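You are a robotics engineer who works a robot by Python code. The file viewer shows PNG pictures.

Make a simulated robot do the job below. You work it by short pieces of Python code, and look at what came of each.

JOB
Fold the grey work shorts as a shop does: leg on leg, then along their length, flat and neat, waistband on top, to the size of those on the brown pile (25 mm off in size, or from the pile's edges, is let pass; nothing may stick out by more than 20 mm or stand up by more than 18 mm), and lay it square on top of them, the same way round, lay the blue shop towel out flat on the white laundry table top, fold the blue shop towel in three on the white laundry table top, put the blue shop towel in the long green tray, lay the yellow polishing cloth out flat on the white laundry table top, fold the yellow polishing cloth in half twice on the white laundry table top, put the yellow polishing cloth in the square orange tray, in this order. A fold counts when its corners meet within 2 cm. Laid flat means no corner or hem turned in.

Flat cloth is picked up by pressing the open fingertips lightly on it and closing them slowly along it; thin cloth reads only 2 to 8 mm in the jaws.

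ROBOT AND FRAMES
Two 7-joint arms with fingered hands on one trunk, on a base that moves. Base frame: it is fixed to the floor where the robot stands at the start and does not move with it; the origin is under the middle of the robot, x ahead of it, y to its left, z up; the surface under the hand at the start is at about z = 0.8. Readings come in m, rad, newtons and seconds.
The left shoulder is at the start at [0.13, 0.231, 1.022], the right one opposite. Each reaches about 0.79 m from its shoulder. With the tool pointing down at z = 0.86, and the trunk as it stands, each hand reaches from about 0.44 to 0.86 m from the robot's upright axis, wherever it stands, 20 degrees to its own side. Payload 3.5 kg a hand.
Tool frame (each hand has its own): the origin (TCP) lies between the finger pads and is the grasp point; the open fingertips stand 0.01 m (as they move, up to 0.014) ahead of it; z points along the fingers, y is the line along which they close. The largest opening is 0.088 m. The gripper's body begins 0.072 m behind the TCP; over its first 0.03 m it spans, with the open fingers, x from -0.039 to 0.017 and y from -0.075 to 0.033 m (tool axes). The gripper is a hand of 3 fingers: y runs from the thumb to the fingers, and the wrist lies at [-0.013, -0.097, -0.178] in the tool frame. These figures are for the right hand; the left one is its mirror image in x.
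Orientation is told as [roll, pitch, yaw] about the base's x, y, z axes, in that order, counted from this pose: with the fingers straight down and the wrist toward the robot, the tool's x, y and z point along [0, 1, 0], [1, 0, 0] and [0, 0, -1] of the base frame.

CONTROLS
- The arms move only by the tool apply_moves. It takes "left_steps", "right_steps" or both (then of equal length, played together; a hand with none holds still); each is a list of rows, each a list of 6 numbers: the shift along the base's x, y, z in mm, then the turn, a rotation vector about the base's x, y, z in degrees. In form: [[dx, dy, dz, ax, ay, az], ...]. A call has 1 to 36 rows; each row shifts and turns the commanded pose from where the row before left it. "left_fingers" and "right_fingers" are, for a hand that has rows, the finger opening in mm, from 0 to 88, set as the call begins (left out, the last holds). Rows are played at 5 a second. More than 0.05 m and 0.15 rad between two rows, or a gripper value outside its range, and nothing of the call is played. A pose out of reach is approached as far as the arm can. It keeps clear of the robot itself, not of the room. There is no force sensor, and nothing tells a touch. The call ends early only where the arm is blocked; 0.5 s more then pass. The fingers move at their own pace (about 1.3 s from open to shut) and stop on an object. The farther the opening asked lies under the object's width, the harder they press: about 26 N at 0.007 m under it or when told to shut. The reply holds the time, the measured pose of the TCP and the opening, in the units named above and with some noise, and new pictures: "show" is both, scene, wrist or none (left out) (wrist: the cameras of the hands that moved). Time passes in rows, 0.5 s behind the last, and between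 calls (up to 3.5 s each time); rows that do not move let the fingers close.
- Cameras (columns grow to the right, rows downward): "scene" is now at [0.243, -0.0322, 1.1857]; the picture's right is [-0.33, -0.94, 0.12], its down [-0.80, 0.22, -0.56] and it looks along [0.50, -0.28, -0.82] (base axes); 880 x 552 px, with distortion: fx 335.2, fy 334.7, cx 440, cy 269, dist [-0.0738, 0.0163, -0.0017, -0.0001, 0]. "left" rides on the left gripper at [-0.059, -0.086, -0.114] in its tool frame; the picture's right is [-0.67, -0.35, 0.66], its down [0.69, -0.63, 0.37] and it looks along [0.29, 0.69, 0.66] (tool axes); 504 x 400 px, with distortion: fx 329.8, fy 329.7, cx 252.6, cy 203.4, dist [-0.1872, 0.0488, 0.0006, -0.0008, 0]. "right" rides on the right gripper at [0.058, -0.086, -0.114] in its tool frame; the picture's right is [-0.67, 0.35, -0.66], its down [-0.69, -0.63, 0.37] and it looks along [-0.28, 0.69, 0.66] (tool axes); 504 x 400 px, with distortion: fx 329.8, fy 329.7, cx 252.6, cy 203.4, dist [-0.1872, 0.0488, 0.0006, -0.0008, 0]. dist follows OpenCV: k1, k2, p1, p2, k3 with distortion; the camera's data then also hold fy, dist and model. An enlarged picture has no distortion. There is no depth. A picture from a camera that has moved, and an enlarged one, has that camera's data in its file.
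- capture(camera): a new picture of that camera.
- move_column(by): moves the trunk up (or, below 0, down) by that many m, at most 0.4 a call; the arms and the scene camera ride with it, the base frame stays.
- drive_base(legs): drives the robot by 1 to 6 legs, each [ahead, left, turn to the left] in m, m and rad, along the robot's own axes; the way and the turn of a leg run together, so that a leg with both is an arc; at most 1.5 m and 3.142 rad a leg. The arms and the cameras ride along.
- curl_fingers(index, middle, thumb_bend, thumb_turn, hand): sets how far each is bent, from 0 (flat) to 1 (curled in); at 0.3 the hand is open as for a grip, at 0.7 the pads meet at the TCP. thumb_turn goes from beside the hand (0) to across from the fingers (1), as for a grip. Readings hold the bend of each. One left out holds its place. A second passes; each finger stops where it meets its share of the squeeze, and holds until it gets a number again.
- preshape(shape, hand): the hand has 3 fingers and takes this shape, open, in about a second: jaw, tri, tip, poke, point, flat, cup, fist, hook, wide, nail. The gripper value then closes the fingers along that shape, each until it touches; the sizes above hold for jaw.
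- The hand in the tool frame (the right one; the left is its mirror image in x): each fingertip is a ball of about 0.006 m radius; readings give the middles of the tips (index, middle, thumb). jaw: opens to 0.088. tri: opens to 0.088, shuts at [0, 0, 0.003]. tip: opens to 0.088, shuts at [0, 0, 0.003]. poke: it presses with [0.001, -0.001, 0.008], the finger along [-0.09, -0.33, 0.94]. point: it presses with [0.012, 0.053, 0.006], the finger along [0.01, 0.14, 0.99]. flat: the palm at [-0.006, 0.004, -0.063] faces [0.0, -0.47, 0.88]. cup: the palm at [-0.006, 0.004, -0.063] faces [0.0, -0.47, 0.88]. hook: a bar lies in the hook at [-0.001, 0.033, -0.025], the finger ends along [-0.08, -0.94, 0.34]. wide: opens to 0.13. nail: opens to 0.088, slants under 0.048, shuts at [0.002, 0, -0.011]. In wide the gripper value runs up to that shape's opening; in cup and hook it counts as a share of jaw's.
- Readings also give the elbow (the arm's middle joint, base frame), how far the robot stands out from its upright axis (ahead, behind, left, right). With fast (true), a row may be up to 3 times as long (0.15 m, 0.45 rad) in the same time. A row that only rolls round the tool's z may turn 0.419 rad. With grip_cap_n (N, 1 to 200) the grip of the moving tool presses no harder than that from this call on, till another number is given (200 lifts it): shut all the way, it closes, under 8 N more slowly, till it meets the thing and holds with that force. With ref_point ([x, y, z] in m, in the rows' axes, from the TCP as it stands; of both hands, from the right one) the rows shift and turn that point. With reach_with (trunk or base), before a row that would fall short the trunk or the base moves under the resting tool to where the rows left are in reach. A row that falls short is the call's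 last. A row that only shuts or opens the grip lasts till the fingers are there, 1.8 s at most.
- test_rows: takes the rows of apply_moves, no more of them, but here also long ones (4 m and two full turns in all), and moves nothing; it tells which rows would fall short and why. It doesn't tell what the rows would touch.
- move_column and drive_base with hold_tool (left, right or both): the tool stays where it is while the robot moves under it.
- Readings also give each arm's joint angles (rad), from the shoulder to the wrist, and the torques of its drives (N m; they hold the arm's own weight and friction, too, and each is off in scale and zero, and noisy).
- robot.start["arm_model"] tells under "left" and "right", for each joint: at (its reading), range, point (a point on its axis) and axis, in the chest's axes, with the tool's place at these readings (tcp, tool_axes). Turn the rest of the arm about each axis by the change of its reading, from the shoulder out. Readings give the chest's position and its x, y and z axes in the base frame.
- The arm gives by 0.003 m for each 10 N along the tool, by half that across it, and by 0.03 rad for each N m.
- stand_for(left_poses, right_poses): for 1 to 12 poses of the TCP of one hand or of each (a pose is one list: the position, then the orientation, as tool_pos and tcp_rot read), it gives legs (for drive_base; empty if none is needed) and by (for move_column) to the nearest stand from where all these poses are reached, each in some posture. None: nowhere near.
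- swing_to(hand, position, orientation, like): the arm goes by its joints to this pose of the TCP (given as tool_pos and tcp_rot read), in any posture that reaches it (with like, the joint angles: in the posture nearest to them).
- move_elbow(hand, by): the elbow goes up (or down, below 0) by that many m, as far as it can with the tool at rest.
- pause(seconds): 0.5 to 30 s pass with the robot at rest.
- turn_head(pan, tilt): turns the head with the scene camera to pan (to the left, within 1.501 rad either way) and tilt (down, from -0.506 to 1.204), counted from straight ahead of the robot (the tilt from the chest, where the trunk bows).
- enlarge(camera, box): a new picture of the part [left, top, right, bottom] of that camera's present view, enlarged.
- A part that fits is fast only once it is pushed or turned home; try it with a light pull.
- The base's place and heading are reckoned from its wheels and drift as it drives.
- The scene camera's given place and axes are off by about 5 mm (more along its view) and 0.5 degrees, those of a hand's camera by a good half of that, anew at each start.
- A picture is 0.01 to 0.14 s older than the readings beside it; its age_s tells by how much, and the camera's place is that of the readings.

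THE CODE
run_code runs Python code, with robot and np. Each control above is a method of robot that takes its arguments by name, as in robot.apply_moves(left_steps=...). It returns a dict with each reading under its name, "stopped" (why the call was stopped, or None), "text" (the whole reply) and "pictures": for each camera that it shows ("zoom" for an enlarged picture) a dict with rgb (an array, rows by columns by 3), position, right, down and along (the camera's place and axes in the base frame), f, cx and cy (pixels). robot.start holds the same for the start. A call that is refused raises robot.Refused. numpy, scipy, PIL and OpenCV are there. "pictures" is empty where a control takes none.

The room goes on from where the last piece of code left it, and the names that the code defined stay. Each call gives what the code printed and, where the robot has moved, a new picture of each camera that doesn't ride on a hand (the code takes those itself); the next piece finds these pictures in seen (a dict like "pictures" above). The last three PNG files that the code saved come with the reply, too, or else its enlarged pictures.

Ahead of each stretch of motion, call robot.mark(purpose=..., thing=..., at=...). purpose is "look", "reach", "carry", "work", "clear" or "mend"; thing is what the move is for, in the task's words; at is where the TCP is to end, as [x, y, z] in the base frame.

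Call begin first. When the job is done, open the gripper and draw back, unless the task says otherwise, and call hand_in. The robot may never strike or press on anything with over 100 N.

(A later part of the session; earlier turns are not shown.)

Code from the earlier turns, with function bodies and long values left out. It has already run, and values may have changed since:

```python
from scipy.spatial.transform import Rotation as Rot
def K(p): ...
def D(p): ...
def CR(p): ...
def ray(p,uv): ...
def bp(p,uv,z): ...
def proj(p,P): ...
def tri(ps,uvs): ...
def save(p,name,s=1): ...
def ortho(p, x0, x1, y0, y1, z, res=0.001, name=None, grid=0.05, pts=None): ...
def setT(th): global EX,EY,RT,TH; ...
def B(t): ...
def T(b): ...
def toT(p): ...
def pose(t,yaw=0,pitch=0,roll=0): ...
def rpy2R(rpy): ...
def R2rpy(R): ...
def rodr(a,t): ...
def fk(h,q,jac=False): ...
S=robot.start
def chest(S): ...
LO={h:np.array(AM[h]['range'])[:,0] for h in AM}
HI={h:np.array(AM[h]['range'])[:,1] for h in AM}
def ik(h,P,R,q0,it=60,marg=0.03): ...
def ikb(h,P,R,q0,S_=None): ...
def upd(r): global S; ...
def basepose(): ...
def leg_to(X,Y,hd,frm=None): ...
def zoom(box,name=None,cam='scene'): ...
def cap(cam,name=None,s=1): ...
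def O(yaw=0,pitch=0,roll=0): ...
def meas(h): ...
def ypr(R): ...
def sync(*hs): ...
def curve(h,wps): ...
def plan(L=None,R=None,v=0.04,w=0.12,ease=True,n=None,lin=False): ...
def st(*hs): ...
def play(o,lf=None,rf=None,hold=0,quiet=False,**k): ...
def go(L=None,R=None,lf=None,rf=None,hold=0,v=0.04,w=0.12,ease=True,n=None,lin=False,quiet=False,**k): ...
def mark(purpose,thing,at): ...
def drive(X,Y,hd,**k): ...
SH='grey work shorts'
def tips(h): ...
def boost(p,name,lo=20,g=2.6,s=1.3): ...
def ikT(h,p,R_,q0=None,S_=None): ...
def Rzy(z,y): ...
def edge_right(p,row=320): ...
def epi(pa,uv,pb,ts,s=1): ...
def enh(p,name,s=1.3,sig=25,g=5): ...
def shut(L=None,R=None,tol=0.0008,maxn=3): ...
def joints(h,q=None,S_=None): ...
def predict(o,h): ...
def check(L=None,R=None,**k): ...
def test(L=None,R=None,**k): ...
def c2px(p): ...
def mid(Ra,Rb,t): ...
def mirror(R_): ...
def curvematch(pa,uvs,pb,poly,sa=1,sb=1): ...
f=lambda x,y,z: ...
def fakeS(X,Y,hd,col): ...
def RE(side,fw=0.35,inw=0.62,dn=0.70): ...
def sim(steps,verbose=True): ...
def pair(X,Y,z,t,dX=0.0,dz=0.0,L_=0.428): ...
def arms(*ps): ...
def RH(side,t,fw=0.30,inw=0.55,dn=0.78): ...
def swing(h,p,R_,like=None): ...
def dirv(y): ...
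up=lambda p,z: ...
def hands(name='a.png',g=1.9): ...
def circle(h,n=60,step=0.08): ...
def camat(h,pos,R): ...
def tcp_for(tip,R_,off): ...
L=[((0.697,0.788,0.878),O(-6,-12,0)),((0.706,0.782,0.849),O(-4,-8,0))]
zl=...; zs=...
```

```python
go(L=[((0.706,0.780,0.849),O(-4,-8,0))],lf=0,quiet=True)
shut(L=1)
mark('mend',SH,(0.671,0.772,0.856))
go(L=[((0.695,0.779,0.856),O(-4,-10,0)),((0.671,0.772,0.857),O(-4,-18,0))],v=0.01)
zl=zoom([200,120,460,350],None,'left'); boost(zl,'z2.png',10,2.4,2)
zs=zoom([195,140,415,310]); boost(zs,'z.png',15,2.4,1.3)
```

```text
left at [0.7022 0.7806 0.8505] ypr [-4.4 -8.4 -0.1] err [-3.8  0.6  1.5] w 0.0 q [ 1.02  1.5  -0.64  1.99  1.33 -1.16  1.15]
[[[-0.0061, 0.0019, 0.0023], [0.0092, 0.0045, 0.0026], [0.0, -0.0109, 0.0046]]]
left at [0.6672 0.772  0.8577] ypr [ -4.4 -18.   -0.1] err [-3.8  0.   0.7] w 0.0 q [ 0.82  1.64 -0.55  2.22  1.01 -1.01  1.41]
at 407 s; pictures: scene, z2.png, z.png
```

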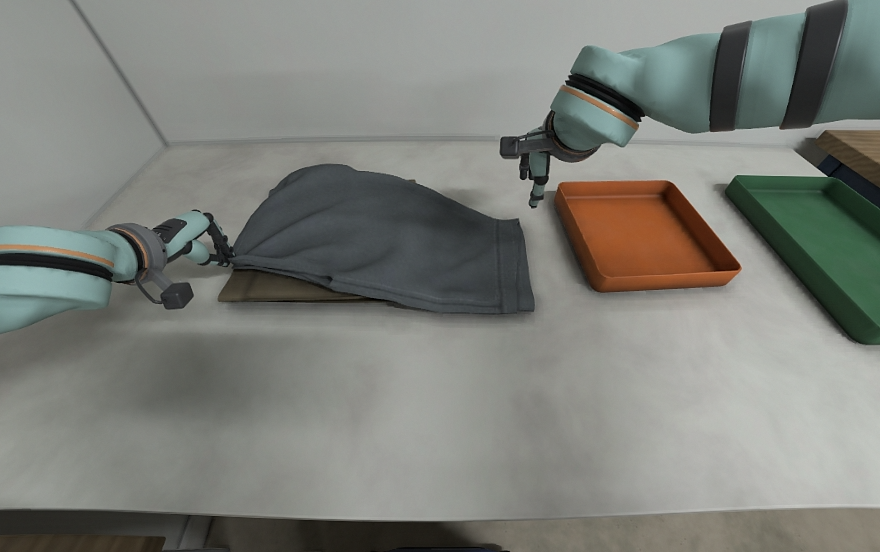

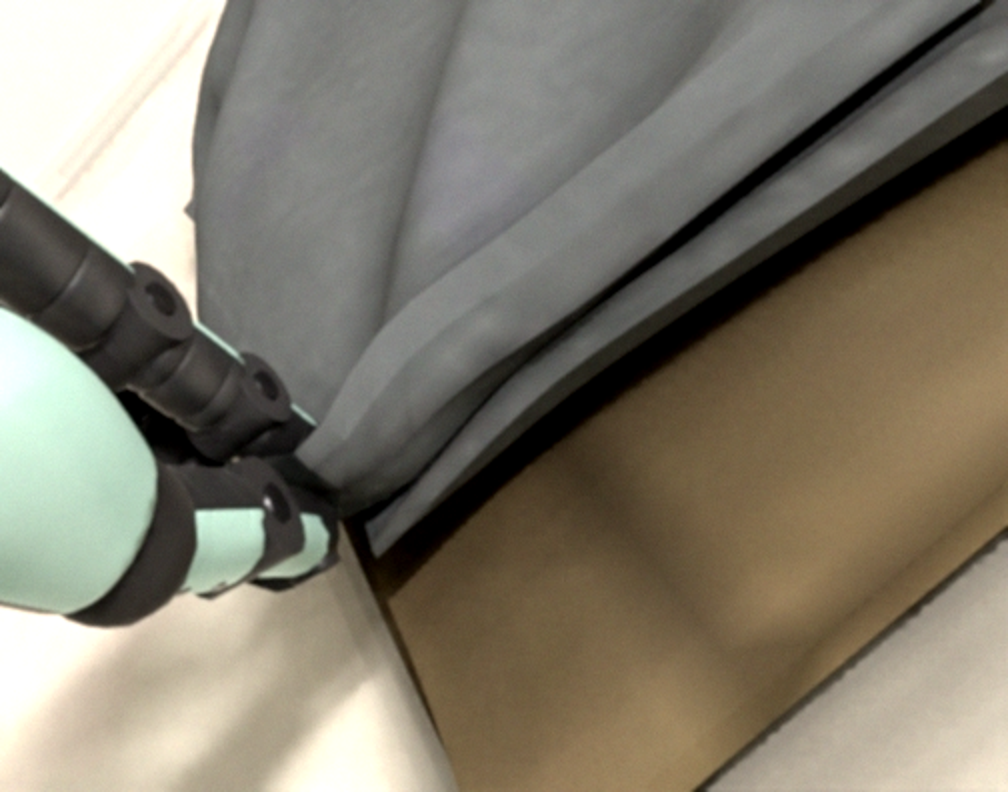

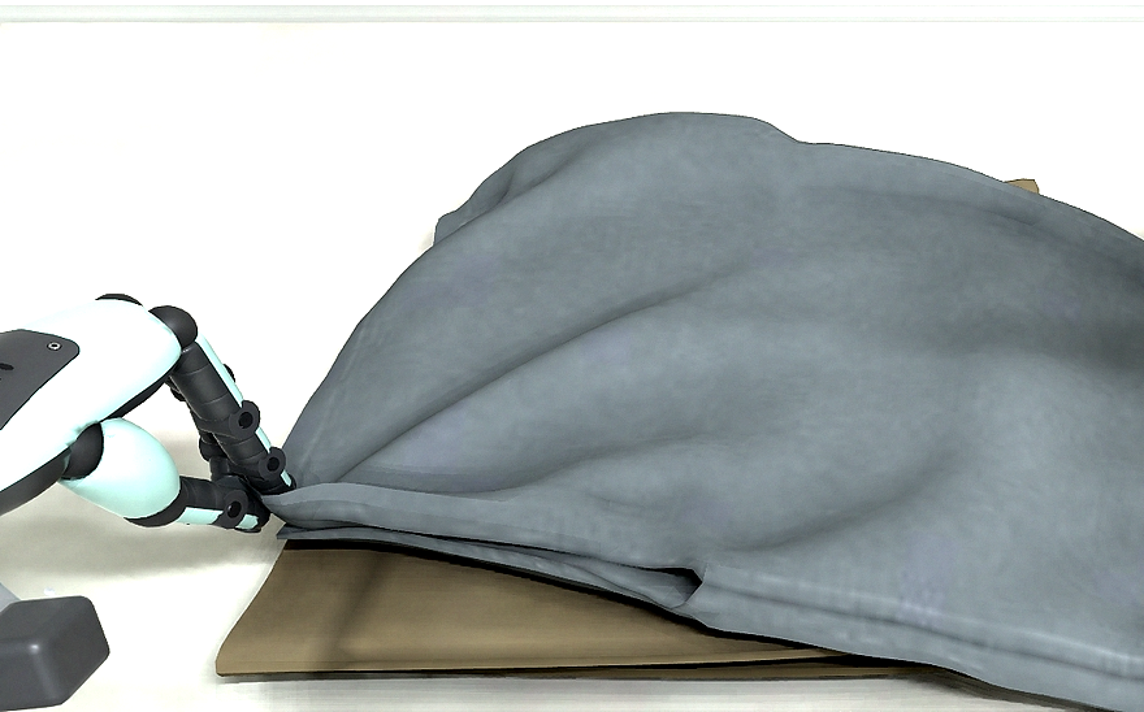

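```python
mark('clear',SH,(0.66,0.80,0.90))
go(L=[((0.664,0.772,0.858),O(-4,-18,0))],lf=36,hold=3,quiet=True)
go(L=[((0.662,0.785,0.875),O(-4,-16,0)),((0.66,0.80,0.905),O(-6,-12,0))],v=0.02)
ps=cap('scene'); ortho(ps,0.53,1.0,0.22,0.87,0.838,0.0007,'o.png')
z=zoom([200,130,580,330]); boost(z,'z.png',15,2.2,1.3)
zl=zoom([240,20,504,260],None,'left'); boost(zl,'z2.png',10,2.4,2)
```

```text
left at [0.6581 0.7985 0.9068] ypr [ -6.2 -12.4  -0.4] err [-1.9 -1.5  1.8] w 0.0375 q [ 0.89  1.83 -0.51  2.14  1.43 -0.93  1.11]
at 410 s; pictures: scene, o.png, z.png, z2.png
```

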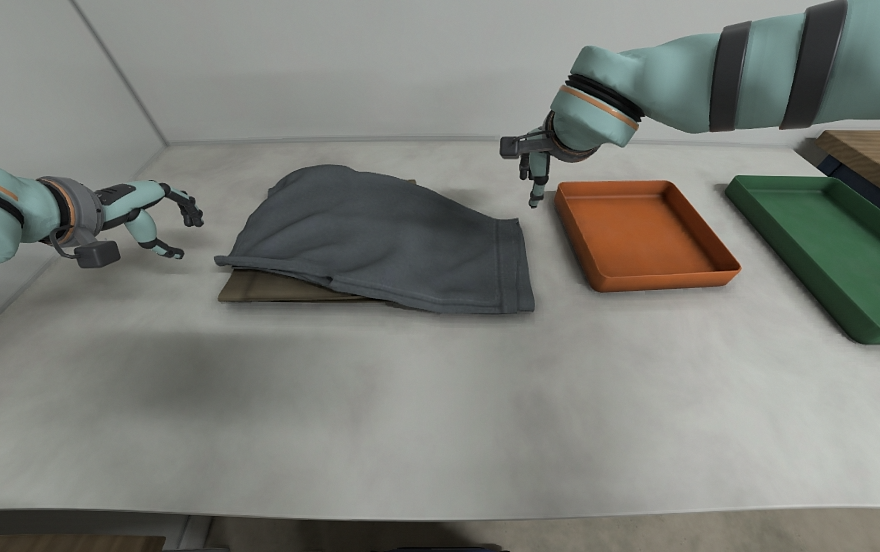

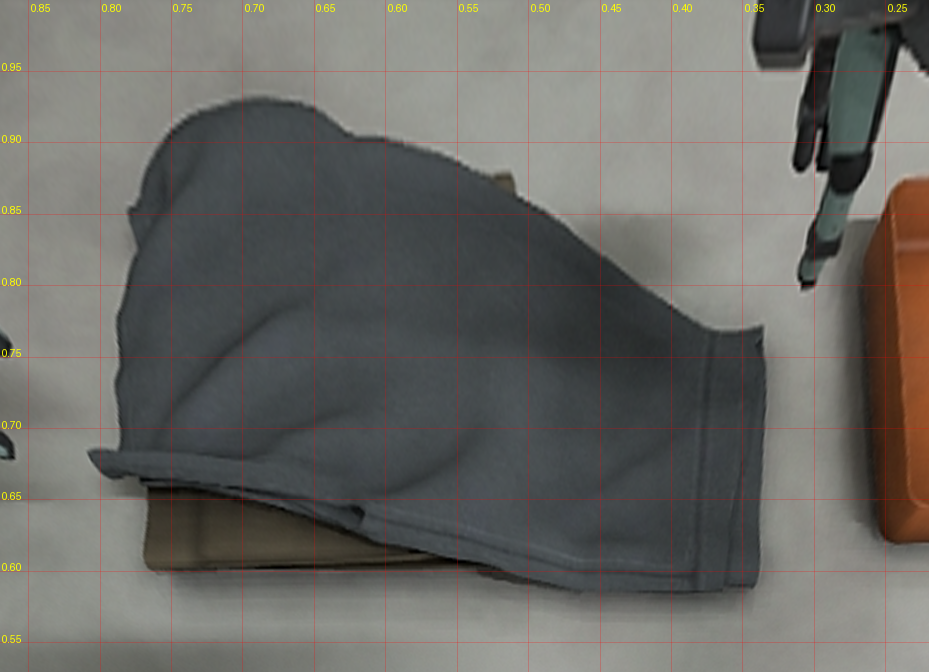

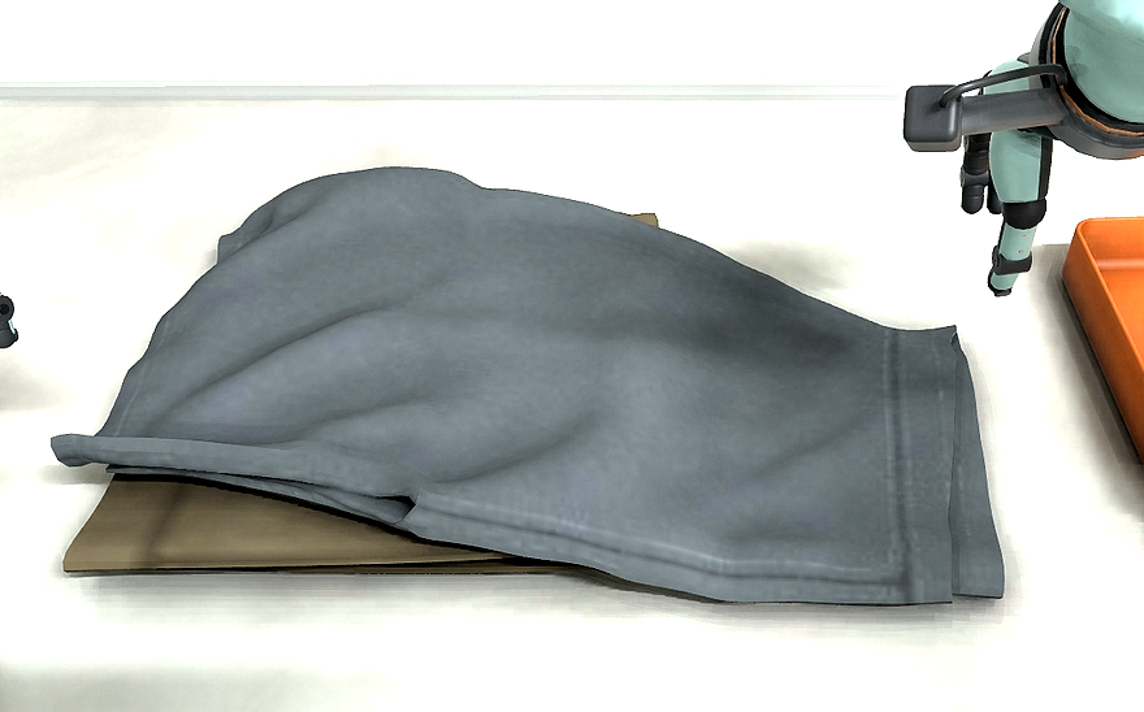

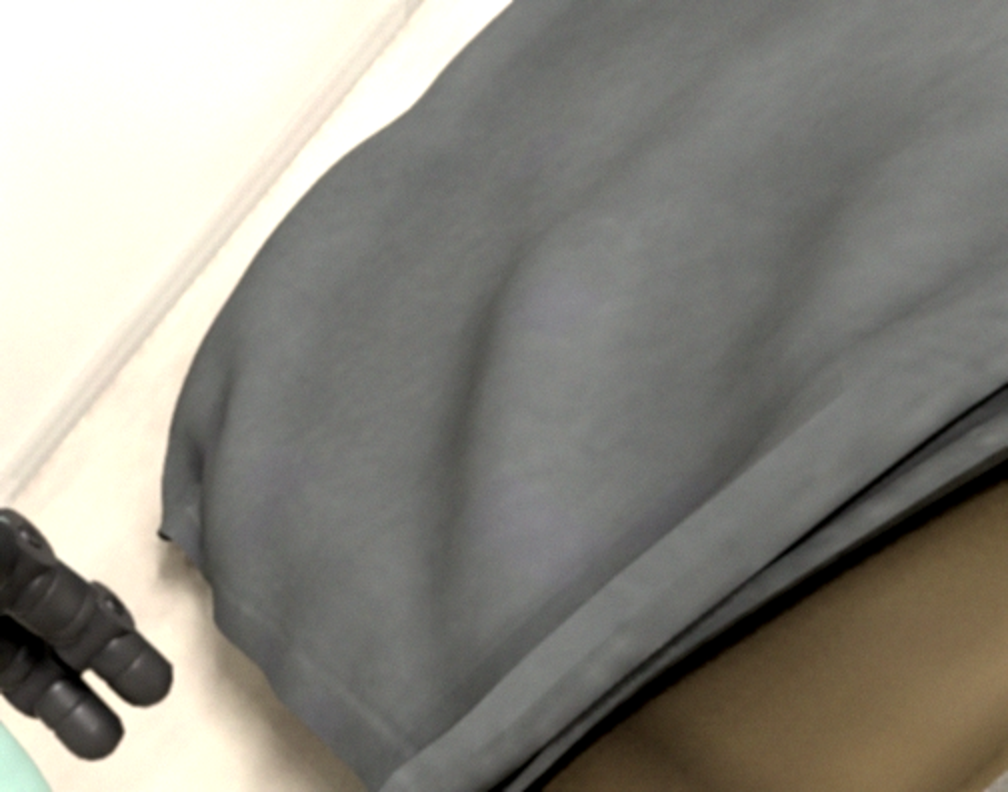

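```python
for k in ['chest position','chest axes','trunk travel left (down, up)','stands out','left_elbow','right_elbow']: print(k,S[k])
print(joints('left',np.array(S['left_joint angles']),S).round(3))
print(joints('right',np.array(S['right_joint angles']),S).round(3))
for h in ('left','right'):
    m=robot.start['arm_model'][h]
    print(h,[j['range'] for j in (m['joints'] if 'joints' in m else [])] or m)
```

```text
chest position [0.4871, 0.0713, 1.0188]
chest axes [[0.4564, -0.8327, -0.3135], [0.8767, 0.481, -0.0009], [0.1516, -0.2745, 0.9496]]
trunk travel left (down, up) [-0.108, 0.347]
stands out [0.709, 0.254, 0.599, 0.418]
left_elbow [0.9997, 0.2206, 1.0829]
right_elbow [0.3291, -0.3505, 1.1838]
[[0.204 0.635 1.008]
 [0.221 0.701 1.01 ]
 [0.231 0.788 1.031]
 [0.283 0.987 1.084]
 [0.372 0.951 1.082]
 [0.522 0.828 1.063]
 [0.564 0.823 1.027]]
[[0.205 0.289 1.008]
 [0.228 0.232 1.035]
 [0.293 0.193 1.083]
 [0.465 0.12  1.186]
 [0.539 0.177 1.163]
 [0.646 0.32  1.087]
 [0.681 0.32  1.045]]
left {'at': [2.26526, 1.17914, -1.11439, 1.99334, 2.27957, -2.10295, 2.04413], 'range': [[-1.15192, 2.96706], [-0.40143, 2.56563], [-2.56563, 2.56563], [0.03491, 2.51327], [-2.86234, 2.86234], [-2.86234, 2.86234], [-3.00197, 3.00197]], 'point': [[0.0355, 0.1735, 0.0001], [0.0506, 0.2313, 0.0313], [0.0947, 0.2869, 0.0873], [0.2046, 0.3941, 0.2345], [0.2226, 0.3132, 0.2827], [0.2275, 0.1262, 0.3359], [0.2733, 0.1262, 0.3054]], 'axis': [[0.0011, -0.9555, -0.2951], [-0.6431, -0.2266, 0.7315], [-0.4876, -0.6154, -0.6193], [0.8375, -0.1293, -0.531], [-0.025, 0.9616, -0.2735], [-0.8434, 0.3945, -0.3648], [-0.8325, 0.0005, 0.5541]], 'slides': [False, False, False, False, False, False, False], 'tcp': [0.3778, 0.1134, 0.2002], 'tool_axes': [[0.0, 1.0, -0.0009], [0.9435, 0.0003, 0.3314], [0.3314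, -0.0008, -0.9435]]}
right {'at': [2.22879, 1.55648, -0.97494, 1.91148, -2.21657, 2.19562, -3.00947], 'range': [[-1.15192, 2.96706], [-0.40143, 2.56563], [-2.56563, 2.56563], [0.03491, 2.51327], [-2.86234, 2.86234], [-2.86234, 2.86234], [-3.00197, 3.00197]], 'point': [[0.0354, -0.1725, 0.0002], [0.051, -0.2304, 0.031], [0.0729, -0.3074, 0.0728], [0.132, -0.4721, 0.1938], [0.1577, -0.4196, 0.2699], [0.1926, -0.2693, 0.3881], [0.2383, -0.2693, 0.3576]], 'axis': [[-0.0014, -0.9552, 0.296], [0.6147, -0.2343, -0.7532], [0.2426, -0.8525, 0.4631], [-0.93, -0.0684, 0.3612], [0.1793, 0.7733, 0.6082], [0.3524, 0.8584, -0.3729], [0.8317, 0.0, -0.5552]], 'slides': [False, False, False, False, False, False, False], 'tcp': [0.3427, -0.2566, 0.2522], 'tool_axes': [[-0.0003, 1.0, -0.0004], [0.9439, 0.0005, 0.3301], [0.3301, -0.0003, -0.9439]]}
at 410 s; pictures: none, as the robot has not moved
```

```python
import time
t=time.time(); 
for i in range(20): ikT('right',np.array([0.75,0.35,0.85]),O(20,0,0))
print((time.time()-t)/20)
```

```text
0.005120992660522461
at 410 s; pictures: none, as the robot has not moved
```

```python
rng=np.random.default_rng(0)
def follow(h,q,path,base):
    # path: list of (pos,R,col)
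    mm=9;ez=9;ymax=0;qs=[]
    for (p0,Ra,c0),(p1,Rb,c1) in zip(path[:-1],path[1:]):
        n=max(2,int(max(np.linalg.norm(np.array(p1)-p0)/0.05,Rot.from_matrix(Rb@Ra.T).magnitude()/0.2)))
        for t in np.linspace(0,1,n+1)[1:]:
            S_=fakeS(*base,c0+(c1-c0)*t)
            q,ok=ikT(h,np.array(p0)+(np.array(p1)-p0)*t,mid(Ra,Rb,t),q,S_)
            if not ok: return None,len(qs)
            J=joints(h,q,S_); mm=min(mm,(q-LO[h]).min(),(HI[h]-q).min()); ez=min(ez,J[3,2]); ymax=max(ymax,J[:,1].max())
        qs.append(q.copy())
    return (mm,ez,ymax,qs),len(qs)
def seeds(h,p,R_,S_,n=25):
    out=[]
    for i in range(n):
        q0=rng.uniform(LO[h],HI[h]); q0[:4]=[rng.uniform(0.8,2.6),rng.uniform(0.5,2),rng.uniform(-2,0),rng.uniform(0.8,2.2)]
        q,ok=ikT(h,np.array(p),R_,q0,S_)
        if ok and joints(h,q,S_)[3,2]>0.95 and all(np.abs(q-x).max()>0.35 for x in out): out.append(q)
    return out
def wpath(X0,X1,yaw,ph,pe,col):
    return [((X0,0.36,0.81),O(yaw,-3,0),0),((X0+0.01,0.43,1.05),O(yaw,ph*0.6,0),0),((X0+0.01,0.43,1.05+col),O(yaw,ph*0.8,0),col),((X1,0.80,1.33),O(yaw,ph,0),col),
            ((X1,0.60,1.2),O(yaw,ph*0.8,0),col),((X1,0.51,1.09),O(yaw,ph*0.6,0),0),((X1,0.68,1.02),O(yaw,pe,0),0),((X1,0.765,0.86),O(yaw,pe,0),0)]
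for base in [(0.13,0.46,10),(0.13,0.46,25)]:
  for h,X0,X1,yaw,ph,pe in [('right',0.757,0.78,70,-40,-25),('right',0.757,0.78,55,-40,-25),('left',0.607,0.635,-70,-20,-5),('left',0.607,0.635,-55,-20,-5)]:
    P=wpath(X0,X1,yaw,ph,pe,0.25); S_=fakeS(*base,0)
    print(base,h,yaw)
    for q in seeds(h,P[0][0],P[0][1],S_):
        r_,k=follow(h,q,P,base)
        print('   ',q.round(2),'FAIL at %d'%k if r_ is None else ('marg %.2f elbow %.2f ymax %.2f'%r_[:3],r_[3][2].round(2),r_[3][-1].round(2)))
```

```text
(0.13, 0.46, 10) right 70
    [ 1.53  1.34 -1.24  1.7  -1.46  0.91  2.42] FAIL at 2
    [ 1.75  1.36 -1.54  1.7   2.27 -0.77 -0.36] FAIL at 2
(0.13, 0.46, 10) right 55
    [ 1.49  1.37 -1.2   1.82  1.8  -0.86  0.25] FAIL at 2
    [ 2.44  1.17 -2.54  1.8  -0.35  0.2   2.23] FAIL at 2
    [-1.03  2.5   1.11  1.64  2.25 -0.49 -0.16] FAIL at 1
    [ 1.79  1.39 -1.6   1.83  1.86 -0.66  0.18] FAIL at 2
    [ 1.72  1.39 -1.5   1.82 -1.66  0.71  2.97] FAIL at 2
    [ 2.28 -0.2   2.27  1.81 -0.43 -1.85 -1.41] FAIL at 2
    [ 2.43  1.17 -2.53  1.8   2.83 -0.2  -0.75] FAIL at 2
(0.13, 0.46, 10) left -70
    [ 1.81  0.4  -1.3   1.66  1.57 -1.02  0.58] ('marg 0.03 elbow 0.98 ymax 0.99', array([ 1.48,  0.91, -0.73,  0.71,  2.83, -2.  , -0.42]), array([ 1.24,  1.31, -0.69,  1.74,  2.4 , -1.4 , -0.37]))
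    [ 2.68  0.14 -2.34  1.64 -1.84 -0.25 -1.84] FAIL at 5
    [ 2.61  0.21 -2.24  1.64 -2.3  -0.14 -1.52] FAIL at 5
    [ 2.43  0.34 -2.02  1.65 -1.22  0.21 -2.97] FAIL at 0
    [ 2.58  0.24 -2.2   1.65 -2.68 -0.11 -1.19] FAIL at 5
    [ 2.45  0.33 -2.04  1.65  2.11 -0.19  0.2 ] ('marg 0.03 elbow 0.98 ymax 0.99', array([ 1.48,  0.91, -0.73,  0.71,  2.83, -2.  , -0.42]), array([ 1.24,  1.31, -0.69,  1.74,  2.4 , -1.4 , -0.37]))
    [ 2.72  0.11 -2.38  1.64  1.28  0.31  1.09] ('marg 0.03 elbow 1.17 ymax 0.95', array([ 1.96,  0.94, -2.24,  0.71, -0.31,  1.78,  1.1 ]), array([ 2.5 ,  1.29, -2.5 ,  1.74, -0.31,  0.83,  1.39]))
    [ 1.99  0.43 -1.52  1.66 -1.92  0.78 -2.97] FAIL at 0
    [ 2.52  0.28 -2.14  1.65 -0.47  0.11  2.71] ('marg 0.24 elbow 1.12 ymax 0.96', array([ 1.82,  1.  , -1.8 ,  0.72, -0.67,  1.77,  1.24]), array([ 2.21,  1.43, -2.05,  1.75, -0.72,  0.91,  1.68]))
    [ 2.53  0.27 -2.14  1.65  2.83 -0.1  -0.48] ('marg 0.03 elbow 0.98 ymax 0.99', array([ 1.48,  0.91, -0.73,  0.71,  2.83, -2.  , -0.42]), array([ 1.24,  1.31, -0.69,  1.74,  2.4 , -1.4 , -0.37]))
(0.13, 0.46, 10) left -55
    [ 2.72  0.14 -2.29  1.72 -0.21 -0.09  2.97] ('marg 0.03 elbow 1.15 ymax 0.96', array([ 1.89,  1.19, -1.8 ,  1.09, -0.6 ,  1.28,  1.66]), array([ 2.4 ,  1.45, -2.27,  1.88, -0.72,  0.62,  2.03]))
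    [ 1.82  0.38 -1.32  1.73 -2.4   1.15 -2.72] FAIL at 1
    [ 2.72  0.14 -2.29  1.72  2.83  0.09 -0.16] ('marg 0.03 elbow 1.07 ymax 0.99', array([ 1.55,  1.17, -1.15,  1.08,  2.83, -1.42, -0.48]), array([ 1.75,  1.53, -1.44,  1.89,  2.36, -0.87, -0.37]))
    [ 2.64  0.21 -2.2   1.72 -2.38  0.13 -1.34] FAIL at 0
    [ 2.15  0.41 -1.68  1.73 -2.16  0.75 -2.38] FAIL at 1
    [ 2.67  0.18 -2.23  1.72  0.57 -0.11  2.13] ('marg 0.03 elbow 1.15 ymax 0.96', array([ 1.88,  1.19, -1.8 ,  1.09, -0.6 ,  1.28,  1.66]), array([ 2.39,  1.45, -2.27,  1.88, -0.72,  0.62,  2.04]))
    [ 1.83  0.39 -1.33  1.73  1.37 -1.14  1.05] ('marg 0.26 elbow 1.01 ymax 1.00', array([ 1.38,  1.08, -0.75,  1.08,  2.6 , -1.59, -0.3 ]), array([ 1.27,  1.43, -0.8 ,  1.88,  2.21, -1.13, -0.15]))
    [ 2.68  0.17 -2.25  1.72 -2.82  0.1  -0.84] FAIL at 0
    [ 2.76  0.1  -2.34  1.72  2.3   0.13  0.4 ] ('marg 0.03 elbow 1.07 ymax 0.99', array([ 1.55,  1.17, -1.15,  1.08,  2.83, -1.42, -0.48]), array([ 1.75,  1.53, -1.44,  1.89,  2.36, -0.87, -0.37]))
(0.13, 0.46, 25) right 70
    [ 1.88  1.82 -1.85  1.91 -1.09  0.65  2.27] FAIL at 2
    [-0.34  2.37  0.08  1.8  -2.82 -0.51 -1.42] FAIL at 2
    [ 1.48  1.83 -1.42  1.91 -1.15  0.69  2.3 ] FAIL at 2
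    [ 2.45  1.76 -2.51  1.88 -0.91  0.56  2.16] FAIL at 2
    [ 0.73  1.75 -0.56  1.88  2.25 -0.82 -0.34] FAIL at 2
    [ 0.58  1.69 -0.36  1.87 -1.42  0.9   2.39] FAIL at 2
    [ 1.26  1.82 -1.18  1.9   2.33 -0.71 -0.45] FAIL at 2
    [ 0.99  1.8  -0.87  1.89 -1.23  0.76  2.34] FAIL at 2
    [ 1.61  1.83 -1.56  1.91  2.35 -0.67 -0.5 ] FAIL at 2
(0.13, 0.46, 25) right 55
    [-0.24  2.4  -0.02  1.93 -2.81 -0.23 -1.35] FAIL at 2
    [ 1.29  1.86 -1.21  2.02 -1.54  0.59  2.94] FAIL at 0
    [ 1.56  1.86 -1.51  2.03  1.9  -0.57  0.08] ('marg 0.38 elbow 1.06 ymax 0.68', array([ 1.75,  0.27, -1.32,  0.41,  1.89, -0.43,  0.03]), array([ 1.95,  0.8 , -1.64,  1.48,  0.83, -0.61,  1.45]))
    [ 2.11  1.85 -2.1   2.02  1.89 -0.52  0.06] ('marg 0.05 elbow 1.09 ymax 0.68', array([ 1.84,  0.27, -1.77,  0.41,  2.45, -0.33, -0.14]), array([ 2.11,  0.77, -1.9 ,  1.48,  0.71, -0.5 ,  1.71]))
    [-0.26  2.24  0.12  1.93 -0.69  0.27  2.48] FAIL at 2
    [ 0.74  1.82 -0.61  2.   -1.59  0.67  2.93] FAIL at 0
    [ 2.5   1.82 -2.54  2.    1.92 -0.46  0.01] ('marg 0.05 elbow 1.09 ymax 0.68', array([ 1.88,  0.26, -1.98,  0.41,  2.79, -0.3 , -0.29]), array([ 2.11,  0.77, -1.9 ,  1.48,  0.71, -0.5 ,  1.71]))
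(0.13, 0.46, 25) left -70
    [ 2.62 -0.09 -2.15  1.27 -2.6  -0.39 -1.09] FAIL at 2
    [ 2.38  0.02 -1.86  1.28  2.56 -0.43 -0.26] FAIL at 2
    [ 2.12  0.06 -1.55  1.29 -1.52  0.72  2.91] FAIL at 2
    [ 2.73 -0.17 -2.29  1.27  0.77  0.49  1.53] FAIL at 2
    [ 2.73 -0.17 -2.28  1.27 -2.16 -0.48 -1.34] FAIL at 2
(0.13, 0.46, 25) left -55
    [ 2.04  0.06 -1.45  1.39  1.56 -0.88  0.74] ('marg 0.18 elbow 0.99 ymax 0.98', array([ 1.7 ,  0.51, -0.83,  0.32,  2.68, -1.83, -0.54]), array([ 1.59,  0.97, -1.01,  1.6 ,  2.18, -1.23, -0.17]))
    [ 2.3   0.05 -1.72  1.39 -1.68  0.56 -2.72] FAIL at 0
    [ 2.35  0.05 -1.77  1.39  1.78 -0.5   0.68] ('marg 0.03 elbow 1.03 ymax 0.98', array([ 1.72,  0.53, -1.  ,  0.32,  2.83, -1.8 , -0.57]), array([ 1.74,  1.03, -1.25,  1.61,  2.29, -1.06, -0.28]))
    [ 1.92  0.03 -1.32  1.39 -2.2   1.04 -2.96] FAIL at 0
    [ 2.64 -0.06 -2.08  1.38 -0.49  0.17  2.97] ('marg 0.06 elbow 1.12 ymax 0.95', array([ 1.82,  0.55, -1.71,  0.33, -0.7 ,  1.72,  1.38]), array([ 2.19,  1.02, -1.93,  1.61, -0.73,  0.72,  2.02]))
    [ 2.75 -0.14 -2.2   1.38 -2.43 -0.19 -1.04] FAIL at 0
at 410 s; pictures: none, as the robot has not moved
```

```python
def wpath(X0,X1,yaw,ph,pe,col,yaw2=None):
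    y2=yaw if yaw2 is None else yaw2
    return [((X0,0.36,0.81),O(yaw,-3,0),0),((X0+0.01,0.43,1.05),O(yaw,ph*0.6,0),0),((X0+0.01,0.43,1.05+col),O(yaw,ph*0.8,0),col),((X1,0.79,1.31),O(y2,ph,0),col),
            ((X1,0.60,1.2),O(y2,ph*0.8,0),col),((X1,0.51,1.09),O(y2,ph*0.6,0),0),((X1,0.68,1.02),O(y2,pe,0),0),((X1,0.765,0.86),O(y2,pe,0),0)]
for base,col in [((0.104,0.46,0),0.2),((0.14,0.46,0),0.2)]:
  for h,X0,X1,yaw,ph,pe,y2 in [('right',0.607,0.635,75,-40,-25,70),('left',0.757,0.785,-75,-25,-5,-55),('left',0.757,0.785,-65,-30,-5,-45)]:
    P=wpath(X0,X1,yaw,ph,pe,col,y2); S_=fakeS(*base,0)
    print(base,h,yaw)
    for q in seeds(h,P[0][0],P[0][1],S_):
        r_,k=follow(h,q,P,base)
        print('   ',q.round(2),'FAIL at %d'%k if r_ is None else ('marg %.2f elbow %.2f ymax %.2f'%r_[:3],r_[3][2].round(2),r_[3][-1].round(2)))
```

```text
(0.104, 0.46, 0) right 75
    [ 2.11  1.25 -1.94  2.04 -1.22  0.48  2.58] FAIL at 2
    [ 2.41  1.11 -2.35  2.03  2.83 -0.27 -0.98] FAIL at 2
    [ 2.52  1.01 -2.51  2.02 -2.81 -0.26 -1.57] FAIL at 2
    [ 2.38  1.14 -2.29  2.03 -0.62  0.29  2.17] FAIL at 2
    [ 1.37  1.19 -0.99  2.04 -1.8   1.06  2.63] FAIL at 2
    [ 2.53  1.   -2.53  2.02  0.29  0.27  1.35] FAIL at 2
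    [ 1.44  1.22 -1.08  2.04  1.92 -1.    0.04] FAIL at 2
    [ 2.05  1.26 -1.86  2.04  2.12 -0.53 -0.26] FAIL at 2
(0.104, 0.46, 0) left -75
    [ 2.09  0.39 -1.9   0.9   2.83 -0.78 -0.6 ] FAIL at 1
    [ 2.2   0.32 -2.2   0.9  -0.24  0.74  1.92] FAIL at 1
    [ 1.79  0.38 -1.19  0.9   2.07 -1.11 -0.23] FAIL at 1
    [ 2.24  0.29 -2.3   0.9  -2.83 -0.74 -0.93] FAIL at 1
    [ 1.71  0.34 -1.01  0.9  -1.89  1.22  2.29] FAIL at 1
    [ 2.31  0.21 -2.54  0.9   0.3   0.78  1.64] FAIL at 1
    [ 2.31  0.21 -2.54  0.89 -2.44 -0.78 -1.1 ] FAIL at 1
    [ 1.96  0.41 -1.6   0.9   2.46 -0.9  -0.4 ] FAIL at 1
(0.104, 0.46, 0) left -65
    [ 1.7   0.38 -1.04  1.03 -2.02  1.15  2.62] FAIL at 2
    [ 1.86  0.45 -1.38  1.04  2.   -0.92  0.02] FAIL at 2
    [ 2.36  0.22 -2.54  1.02  0.35  0.58  1.83] FAIL at 2
    [ 1.97  0.45 -1.61  1.04 -1.35  0.78  2.66] FAIL at 2
    [ 2.19  0.39 -2.07  1.03  2.83 -0.57 -0.45] FAIL at 2
    [ 2.28  0.33 -2.28  1.03 -0.16  0.53  2.15] FAIL at 2
    [ 2.31  0.29 -2.38  1.03 -2.83 -0.54 -0.84] FAIL at 2
(0.14, 0.46, 0) right 75
    [ 2.5   1.12 -2.44  2.17  2.83 -0.15 -1.03] ('marg 0.03 elbow 1.14 ymax 0.66', array([ 2.15,  0.07, -1.59,  0.75,  2.8 , -0.32, -0.46]), array([ 2.49,  0.07, -2.1 ,  1.34,  2.7 ,  0.21, -0.32]))
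    [ 2.53  1.09 -2.49  2.17 -0.02  0.14  1.69] ('marg 0.03 elbow 1.12 ymax 0.66', array([ 2.31,  0.03, -1.99,  0.75,  0.54,  0.34,  1.87]), array([ 2.4 ,  0.12, -1.97,  1.34,  0.19, -0.2 ,  2.25]))
    [ 2.13  1.3  -1.96  2.19 -1.43  0.45  2.82] ('marg 0.03 elbow 1.12 ymax 0.66', array([ 2.13,  0.07, -1.52,  0.75, -0.67,  0.34,  2.61]), array([ 2.5 ,  0.07, -2.11,  1.34, -0.36, -0.22,  2.97]))
    [ 2.09  1.31 -1.91  2.19  1.93 -0.48 -0.08] ('marg 0.13 elbow 1.12 ymax 0.66', array([ 2.13,  0.07, -1.52,  0.75,  2.64, -0.34, -0.37]), array([ 2.52,  0.05, -2.14,  1.34,  2.55,  0.24, -0.13]))
    [ 2.47  1.14 -2.4   2.17 -0.59  0.17  2.22] ('marg 0.05 elbow 1.13 ymax 0.66', array([ 2.23,  0.06, -1.78,  0.75,  0.01,  0.31,  2.2 ]), array([ 2.41,  0.12, -1.99,  1.34,  0.09, -0.19,  2.37]))
    [ 2.56  1.06 -2.52  2.17 -2.83 -0.15 -1.62] FAIL at 4
    [ 1.42  1.28 -1.09  2.19  1.84 -0.96  0.15] ('marg 0.32 elbow 1.02 ymax 0.66', array([ 1.93,  0.01, -1.03,  0.75,  1.87, -0.55,  0.01]), array([ 1.97,  0.18, -1.43,  1.34,  1.06, -0.56,  0.96]))
    [-0.9   2.53  1.08  2.03  2.3  -0.43 -0.41] FAIL at 1
    [ 1.79  1.34 -1.53  2.19 -1.64  0.69  2.83] ('marg 0.03 elbow 1.07 ymax 0.66', array([ 2.05,  0.06, -1.34,  0.75, -1.07,  0.41,  2.78]), array([ 2.5 ,  0.07, -2.11,  1.34, -0.36, -0.22,  2.97]))
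    [-0.89  2.54  1.06  2.03 -1.04  0.42  2.5 ] FAIL at 1
(0.14, 0.46, 0) left -75
    [ 2.42  0.25 -2.53  1.16  0.47  0.62  1.55] FAIL at 2
    [ 2.42  0.25 -2.54  1.16 -2.34 -0.63 -1.27] FAIL at 2
    [ 2.33  0.36 -2.31  1.16 -2.83 -0.56 -1.  ] FAIL at 2
    [ 2.24  0.43 -2.11  1.17 -0.39  0.56  2.12] FAIL at 2
    [ 1.95  0.51 -1.58  1.17  2.25 -0.81 -0.2 ] FAIL at 2
    [ 1.66  0.43 -1.03  1.17 -1.96  1.2   2.49] FAIL at 2
(0.14, 0.46, 0) left -65
    [ 1.99  0.54 -1.63  1.28 -1.5   0.71  2.92] ('marg 0.03 elbow 1.07 ymax 0.92', array([ 1.66,  1.17, -1.2 ,  0.79, -1.02,  1.25,  1.9 ]), array([ 2.09,  1.44, -1.97,  1.5 , -0.9 ,  0.73,  2.22]))
    [ 1.77  0.51 -1.26  1.27 -1.9   0.99  2.87] ('marg 0.03 elbow 0.99 ymax 0.94', array([ 1.53,  1.11, -0.84,  0.78, -1.35,  1.35,  1.95]), array([ 1.25,  1.33, -0.7 ,  1.49, -1.71,  1.22,  2.39]))
    [ 2.47  0.25 -2.54  1.26  0.57  0.44  1.71] ('marg 0.03 elbow 1.15 ymax 0.92', array([ 2.15,  1.06, -2.53,  0.78,  0.18,  1.2 ,  1.45]), array([ 2.37,  1.33, -2.42,  1.49, -0.43,  0.63,  1.94]))
    [ 2.47  0.25 -2.54  1.26 -2.35 -0.44 -1.22] FAIL at 4
    [ 2.07  0.53 -1.77  1.27  2.15 -0.61  0.06] ('marg 0.03 elbow 1.08 ymax 0.93', array([ 1.67,  1.17, -1.23,  0.79,  2.83, -1.24, -0.56]), array([ 1.9 ,  1.46, -1.7 ,  1.5 ,  2.48, -0.81, -0.42]))
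    [ 2.4   0.34 -2.37  1.26 -2.83 -0.38 -0.91] FAIL at 4
at 410 s; pictures: none, as the robot has not moved
```

```python
def OW(yaw,pitch,lean):
    # hand yawed and pitched, then leaned so the fingers point toward +X by lean degrees
    return rodr([0,1,0],np.radians(-lean))@O(yaw,pitch,0)
def wpath2(X0,X1,yaw,ph,pe,col,l0,l1,y2):
    return [((X0,0.36,0.81),OW(yaw,-3,l0),0),((X0+0.01,0.43,1.05),OW(yaw,ph*0.6,l0),0),((X0+0.01,0.43,1.05+col),OW(yaw,ph*0.8,l1),col),((X1,0.76,1.31),OW(y2,ph,l1),col),
            ((X1,0.60,1.2),OW(y2,ph*0.8,l1),col),((X1,0.51,1.09),OW(y2,ph*0.6,l0),0),((X1,0.68,1.02),OW(y2,pe,l0),0),((X1,0.765,0.86),OW(y2,pe,l0),0)]
print(OW(90,0,20).round(2))
for base,col in [((0.104,0.46,0),0.165)]:
  for h,X0,X1,yaw,ph,pe,y2 in [('right',0.607,0.635,80,-35,-10,75),('left',0.757,0.785,-80,-15,-15,-70)]:
   for l0,l1 in [(15,25),(20,30)]:
    P=wpath2(X0,X1,yaw,ph,pe,col,l0,l1,y2); S_=fakeS(*base,0)
    print(base,h,yaw,l0,l1)
    for q in seeds(h,P[0][0],P[0][1],S_,20):
        r_,k=follow(h,q,P,base)
        print('   ',q.round(2),'FAIL at %d'%k if r_ is None else ('marg %.2f elbow %.2f ymax %.2f'%r_[:3],r_[3][2].round(2),r_[3][-1].round(2)))
```

```text
[[-0.94  0.    0.34]
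 [ 0.    1.    0.  ]
 [-0.34  0.   -0.94]]
(0.104, 0.46, 0) right 80 15 25
    [ 1.59  1.32 -1.32  2.18  1.59 -0.71  0.  ] ('marg 0.33 elbow 1.05 ymax 0.68', array([ 2.04,  0.14, -1.13,  0.83,  1.97, -0.5 , -0.4 ]), array([ 2.26,  0.07, -1.72,  1.1 ,  1.61, -0.48,  0.5 ]))
    [ 2.43  1.15 -2.37  2.17 -2.25  0.05 -2.61] ('marg 0.03 elbow 1.14 ymax 0.68', array([ 2.4 ,  0.15, -1.98,  0.83, -2.39, -0.33, -1.58]), array([ 2.61, -0.1 , -2.3 ,  1.09, -2.6 , -0.12, -1.11]))
    [ 1.44  1.29 -1.13  2.18 -1.97  0.83  2.71] ('marg 0.03 elbow 0.97 ymax 0.68', array([ 1.98,  0.11, -0.98,  0.83, -1.62,  0.58,  2.5 ]), array([ 1.82, -0.01, -1.05,  1.09, -2.47,  1.02,  2.97]))
    [ 2.43  1.15 -2.37  2.17  0.9  -0.05  0.59] ('marg 0.03 elbow 1.14 ymax 0.68', array([ 2.4 ,  0.15, -1.98,  0.83,  0.6 ,  0.33,  1.39]), array([ 2.61, -0.1 , -2.3 ,  1.09,  0.48,  0.12,  1.97]))
    [ 2.39  1.18 -2.32  2.17 -1.92  0.09 -2.97] ('marg 0.03 elbow 1.14 ymax 0.68', array([ 2.4 ,  0.15, -1.98,  0.83, -2.39, -0.33, -1.58]), array([ 2.61, -0.1 , -2.3 ,  1.09, -2.6 , -0.12, -1.11]))
    [ 1.27  1.22 -0.91  2.17  1.62 -0.98  0.01] ('marg 0.34 elbow 0.98 ymax 0.68', array([ 1.93,  0.07, -0.84,  0.82,  1.69, -0.66, -0.33]), array([ 1.96,  0.05, -1.27,  1.1 ,  1.34, -0.85,  0.44]))
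    [ 2.47  1.12 -2.43  2.17  2.83  0.03 -1.37] ('marg 0.03 elbow 1.14 ymax 0.68', array([ 2.24,  0.19, -1.6 ,  0.83,  2.83, -0.3 , -0.9 ]), array([ 2.56, -0.06, -2.2 ,  1.09,  2.78, -0.11, -0.32]))
    [ 2.45  1.13 -2.41  2.17 -2.83  0.03 -2.  ] ('marg 0.03 elbow 1.14 ymax 0.68', array([ 2.4 ,  0.15, -1.98,  0.83, -2.39, -0.33, -1.58]), array([ 2.61, -0.1 , -2.3 ,  1.09, -2.6 , -0.12, -1.11]))
    [ 2.49  1.1  -2.46  2.16 -0.96 -0.06  2.48] ('marg 0.16 elbow 1.14 ymax 0.68', array([ 2.23,  0.19, -1.58,  0.83, -0.51,  0.3 ,  2.12]), array([ 2.56, -0.06, -2.21,  1.09, -0.31,  0.11,  2.67]))
(0.104, 0.46, 0) right 80 20 30
    [ 2.04  1.32 -1.89  2.24  1.17 -0.39  0.28] ('marg 0.13 elbow 1.13 ymax 0.68', array([ 2.18,  0.21, -1.49,  0.89,  2.43, -0.25, -0.71]), array([ 2.63, -0.1 , -2.29,  1.15,  2.66,  0.01, -0.21]))
    [-1.03  2.5   1.19  2.08 -1.83  0.31  2.97] FAIL at 1
    [-0.89  2.54  1.03  2.09  1.39 -0.21  0.08] FAIL at 1
    [ 1.43  1.31 -1.15  2.23 -2.11  0.78  2.81] ('marg 0.03 elbow 0.95 ymax 0.68', array([ 1.98,  0.13, -1.02,  0.89, -1.67,  0.51,  2.54]), array([ 1.76, -0.03, -1.01,  1.15, -2.64,  1.06,  2.96]))
    [ 2.38  1.2  -2.32  2.22 -2.83  0.17 -2.17] ('marg 0.03 elbow 1.15 ymax 0.68', array([ 2.37,  0.18, -1.89,  0.89, -2.42, -0.24, -1.76]), array([ 2.63, -0.09, -2.28,  1.15, -2.72,  0.01, -1.13]))
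    [ 2.43  1.16 -2.39  2.22  0.06 -0.16  1.41] ('marg 0.03 elbow 1.15 ymax 0.68', array([ 2.35,  0.19, -1.84,  0.89,  0.44,  0.22,  1.39]), array([ 2.63, -0.09, -2.28,  1.15,  0.42, -0.01,  2.03]))
    [ 1.46  1.31 -1.19  2.23  1.43 -0.76  0.08] ('marg 0.28 elbow 1.03 ymax 0.68', array([ 1.99,  0.15, -1.06,  0.89,  1.77, -0.49, -0.35]), array([ 2.12,  0.09, -1.53,  1.16,  1.29, -0.66,  0.63]))
    [ 1.72  1.35 -1.51  2.24 -2.09  0.58  2.97] ('marg 0.03 elbow 1.07 ymax 0.68', array([ 2.08,  0.18, -1.27,  0.89, -1.32,  0.37,  2.51]), array([ 2.63, -0.1 , -2.29,  1.14, -0.51, -0.01,  2.97]))
    [ 2.47  1.13 -2.44  2.22  2.81  0.17 -1.49] ('marg 0.03 elbow 1.15 ymax 0.68', array([ 2.24,  0.21, -1.62,  0.89,  2.83, -0.21, -1.01]), array([ 2.63, -0.1 , -2.29,  1.15,  2.81,  0.01, -0.36]))
(0.104, 0.46, 0) left -80 15 25
    [ 2.05  0.5  -1.78  1.17 -1.16  0.54  2.39] FAIL at 2
    [ 1.73  0.47 -1.2   1.17 -1.88  0.93  2.42] FAIL at 2
    [ 2.38  0.28 -2.47  1.15  0.53  0.43  1.32] FAIL at 2
    [ 2.1   0.48 -1.87  1.17  2.39 -0.48 -0.57] FAIL at 2
    [ 2.32  0.35 -2.31  1.16 -2.82 -0.37 -1.34] FAIL at 2
    [ 2.21  0.43 -2.09  1.16  2.83 -0.39 -0.89] FAIL at 2
    [ 1.74  0.47 -1.2   1.17  1.76 -0.93 -0.23] FAIL at 2
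(0.104, 0.46, 0) left -80 20 30
    [ 2.26  0.43 -2.16  1.25  2.83 -0.23 -0.97] FAIL at 2
    [ 1.84  0.53 -1.43  1.26  1.71 -0.71 -0.18] FAIL at 2
    [ 2.43  0.25 -2.53  1.24 -2.02 -0.35 -2.01] FAIL at 2
    [ 2.22  0.45 -2.09  1.25 -0.67  0.25  2.24] FAIL at 2
    [ 2.33  0.37 -2.31  1.24 -2.78 -0.23 -1.52] FAIL at 2
    [ 2.06  0.52 -1.8   1.25 -1.34  0.43  2.58] FAIL at 2
at 410 s; pictures: none, as the robot has not moved
```

```python
base=(0.104,0.46,0)
for col in (0.165,0.12):
  for h,X0,X1,yaw,ph,pe,y2 in [('left',0.757,0.785,-65,-20,-15,-50),('left',0.757,0.785,-65,-25,-15,-45)]:
   for l0,l1 in [(15,30)]:
    P=wpath2(X0,X1,yaw,ph,pe,col,l0,l1,y2); S_=fakeS(*base,0)
    print(col,h,yaw,y2,l0,l1)
    q,ok=ikT('left',np.array(P[0][0]),P[0][1],[1.7,0.5,-1.2,1.3,1.8,-0.9,0.0],S_)
    r_,k=follow(h,q,P,base)
    print('   ',ok,q.round(2),'FAIL at %d'%k if r_ is None else ('marg %.2f elbow %.2f ymax %.2f'%r_[:3],r_[3][2].round(2),r_[3][-1].round(2)))
zs=zoom([470,200,570,325]); boost(zs,'z.png',15,2.4,1.3)
r=cap('right'); boost(r,'a.png',5,1.6,2)
```

```text
0.165 left -65 -50 15 30
    True [ 1.77  0.52 -1.32  1.31  1.43 -0.81  0.29] ('marg 0.51 elbow 0.99 ymax 0.95', array([ 1.5 ,  1.12, -0.68,  0.98,  2.35, -1.06, -0.76]), array([ 1.18,  1.38, -0.8 ,  1.48,  2.33, -0.7 , -0.78]))
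0.165 left -65 -45 15 30
    True [ 1.77  0.52 -1.32  1.31  1.43 -0.81  0.29] ('marg 0.56 elbow 0.99 ymax 0.96', array([ 1.39,  1.15, -0.61,  1.1 ,  2.31, -0.88, -0.76]), array([ 1.17,  1.41, -0.82,  1.54,  2.19, -0.58, -0.64]))
0.12 left -65 -50 15 30
    True [ 1.77  0.52 -1.32  1.31  1.43 -0.81  0.29] ('marg 0.50 elbow 0.99 ymax 0.95', array([ 1.67,  1.18, -0.71,  0.97,  2.36, -1.14, -0.65]), array([ 1.18,  1.38, -0.81,  1.48,  2.33, -0.69, -0.78]))
0.12 left -65 -45 15 30
    True [ 1.77  0.52 -1.32  1.31  1.43 -0.81  0.29] ('marg 0.55 elbow 0.99 ymax 0.96', array([ 1.56,  1.22, -0.65,  1.1 ,  2.31, -0.95, -0.64]), array([ 1.19,  1.42, -0.84,  1.54,  2.21, -0.57, -0.65]))
at 410 s; pictures: z.png, a.png
```

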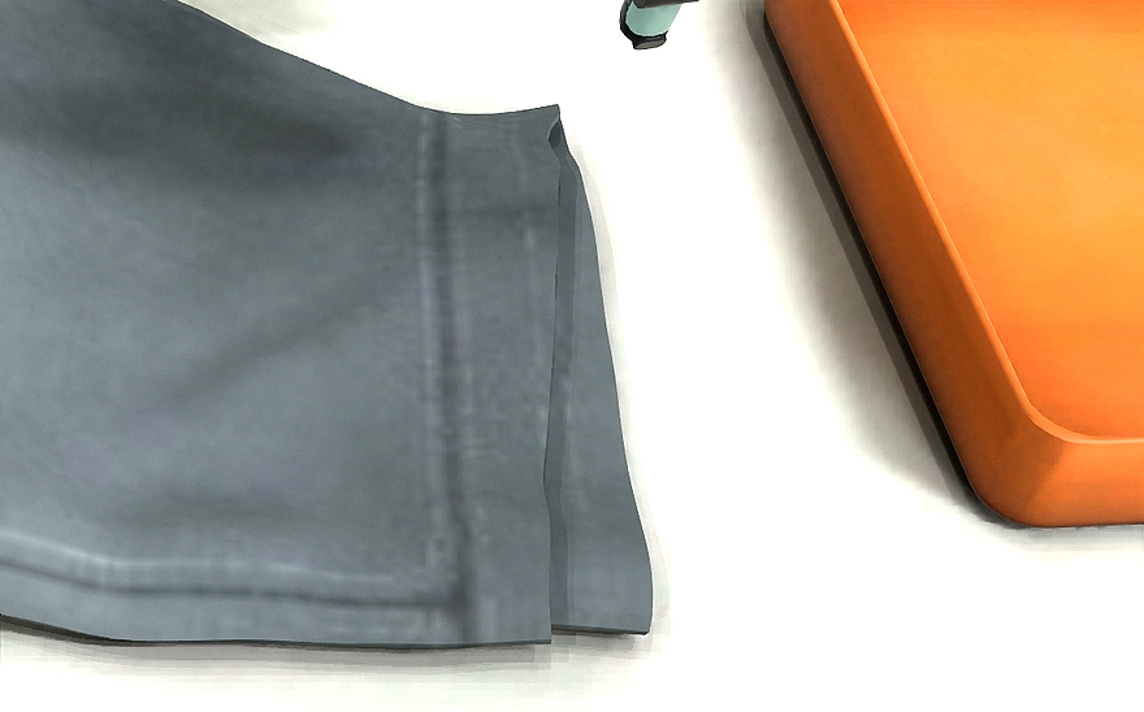

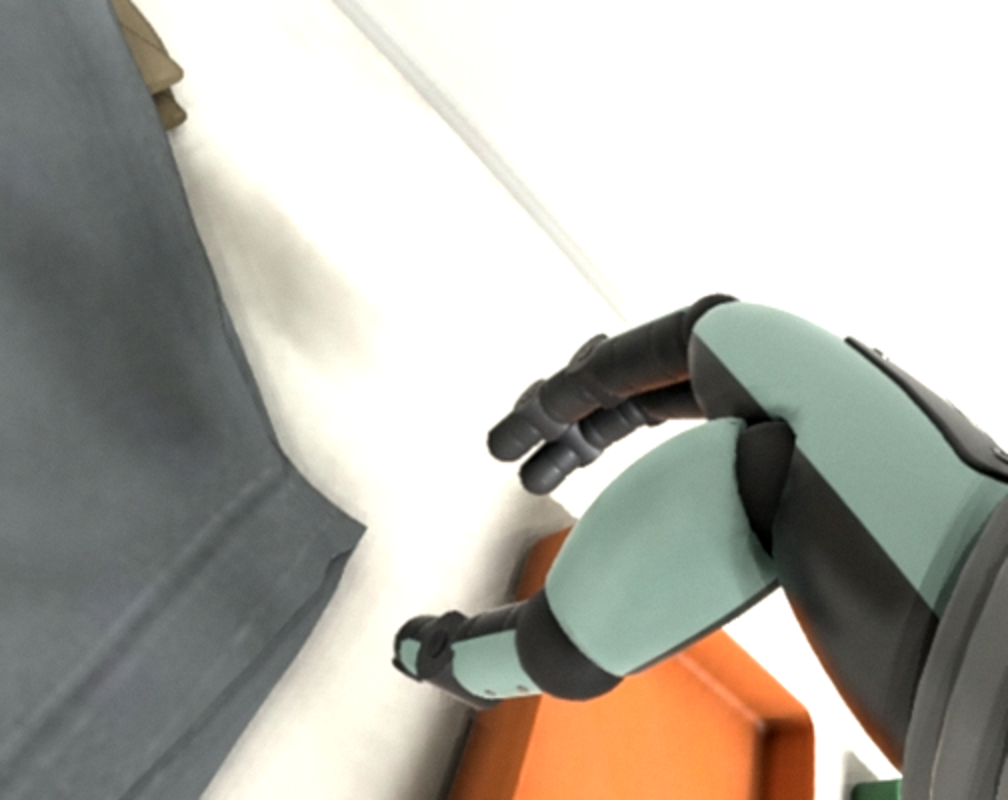

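```python
X,e=tri([zs,r],[np.array((557,104))/1.3,np.array((366,527))/2]); print('B',X.round(4),e)
for n,u in [('outer c',(551,643)),('inner c',(651,632)),('inner mid',(612,350)),('outer mid',(553,350)),('inner far',(578,165))]:
    print(n,bp(zs,np.array(u)/1.3,0.808).round(3),bp(zs,np.array(u)/1.3,0.818).round(3))
RL=OW(-65,3,12); RR=OW(80,-3,12)
for h,R_ in (('left',RL),('right',RR)):
    sx=-1 if h=='left' else 1
    print(h,[ (R_@np.array(t)).round(4) for t in [(0.005*sx,0.034,0.003),(-0.009*sx,0.034,0.003),(0,-0.034,0.002)]])
print(check([((0.70,0.66,0.93),OW(-30,-8,6)),((0.75,0.45,0.91),OW(-58,0,12)),((0.755,0.352,0.87),RL)],None))
```

```text
B [0.7972 0.3272 0.8157] [1.952294179466826, 1.0255132499065667]
outer c [0.605 0.356 0.808] [0.599 0.359 0.818]
inner c [0.608 0.331 0.808] [0.602 0.334 0.818]
inner mid [0.702 0.325 0.808] [0.693 0.329 0.818]
outer mid [0.702 0.342 0.808] [0.693 0.345 0.818]
inner far [0.778 0.323 0.808] [0.767 0.327 0.818]
left [array([ 0.0105, -0.0327, -0.0026]), array([ 0.0229, -0.0268, -0.    ]), array([-0.014 ,  0.0309, -0.0032])]
right [array([ 0.0012,  0.0345, -0.001 ]), array([0.0147, 0.032 , 0.0019]), array([-0.005 , -0.0333, -0.0049])]
left model ok True min elbow [0.528 0.665 0.984] min wrist z 1.002 q_end [ 1.72  0.33 -0.92  1.1   1.52 -1.31  0.23]
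13 rows: left hand would fall short: row 13 (row 13: the arm would meet the other arm; short by 0.007 m and 0.0 rad; the last pose is in reach with the trunk moved by 0.05 m; with reach_with the robot looks for a place from which the rows are in reach)
False
at 410 s; pictures: scene
```

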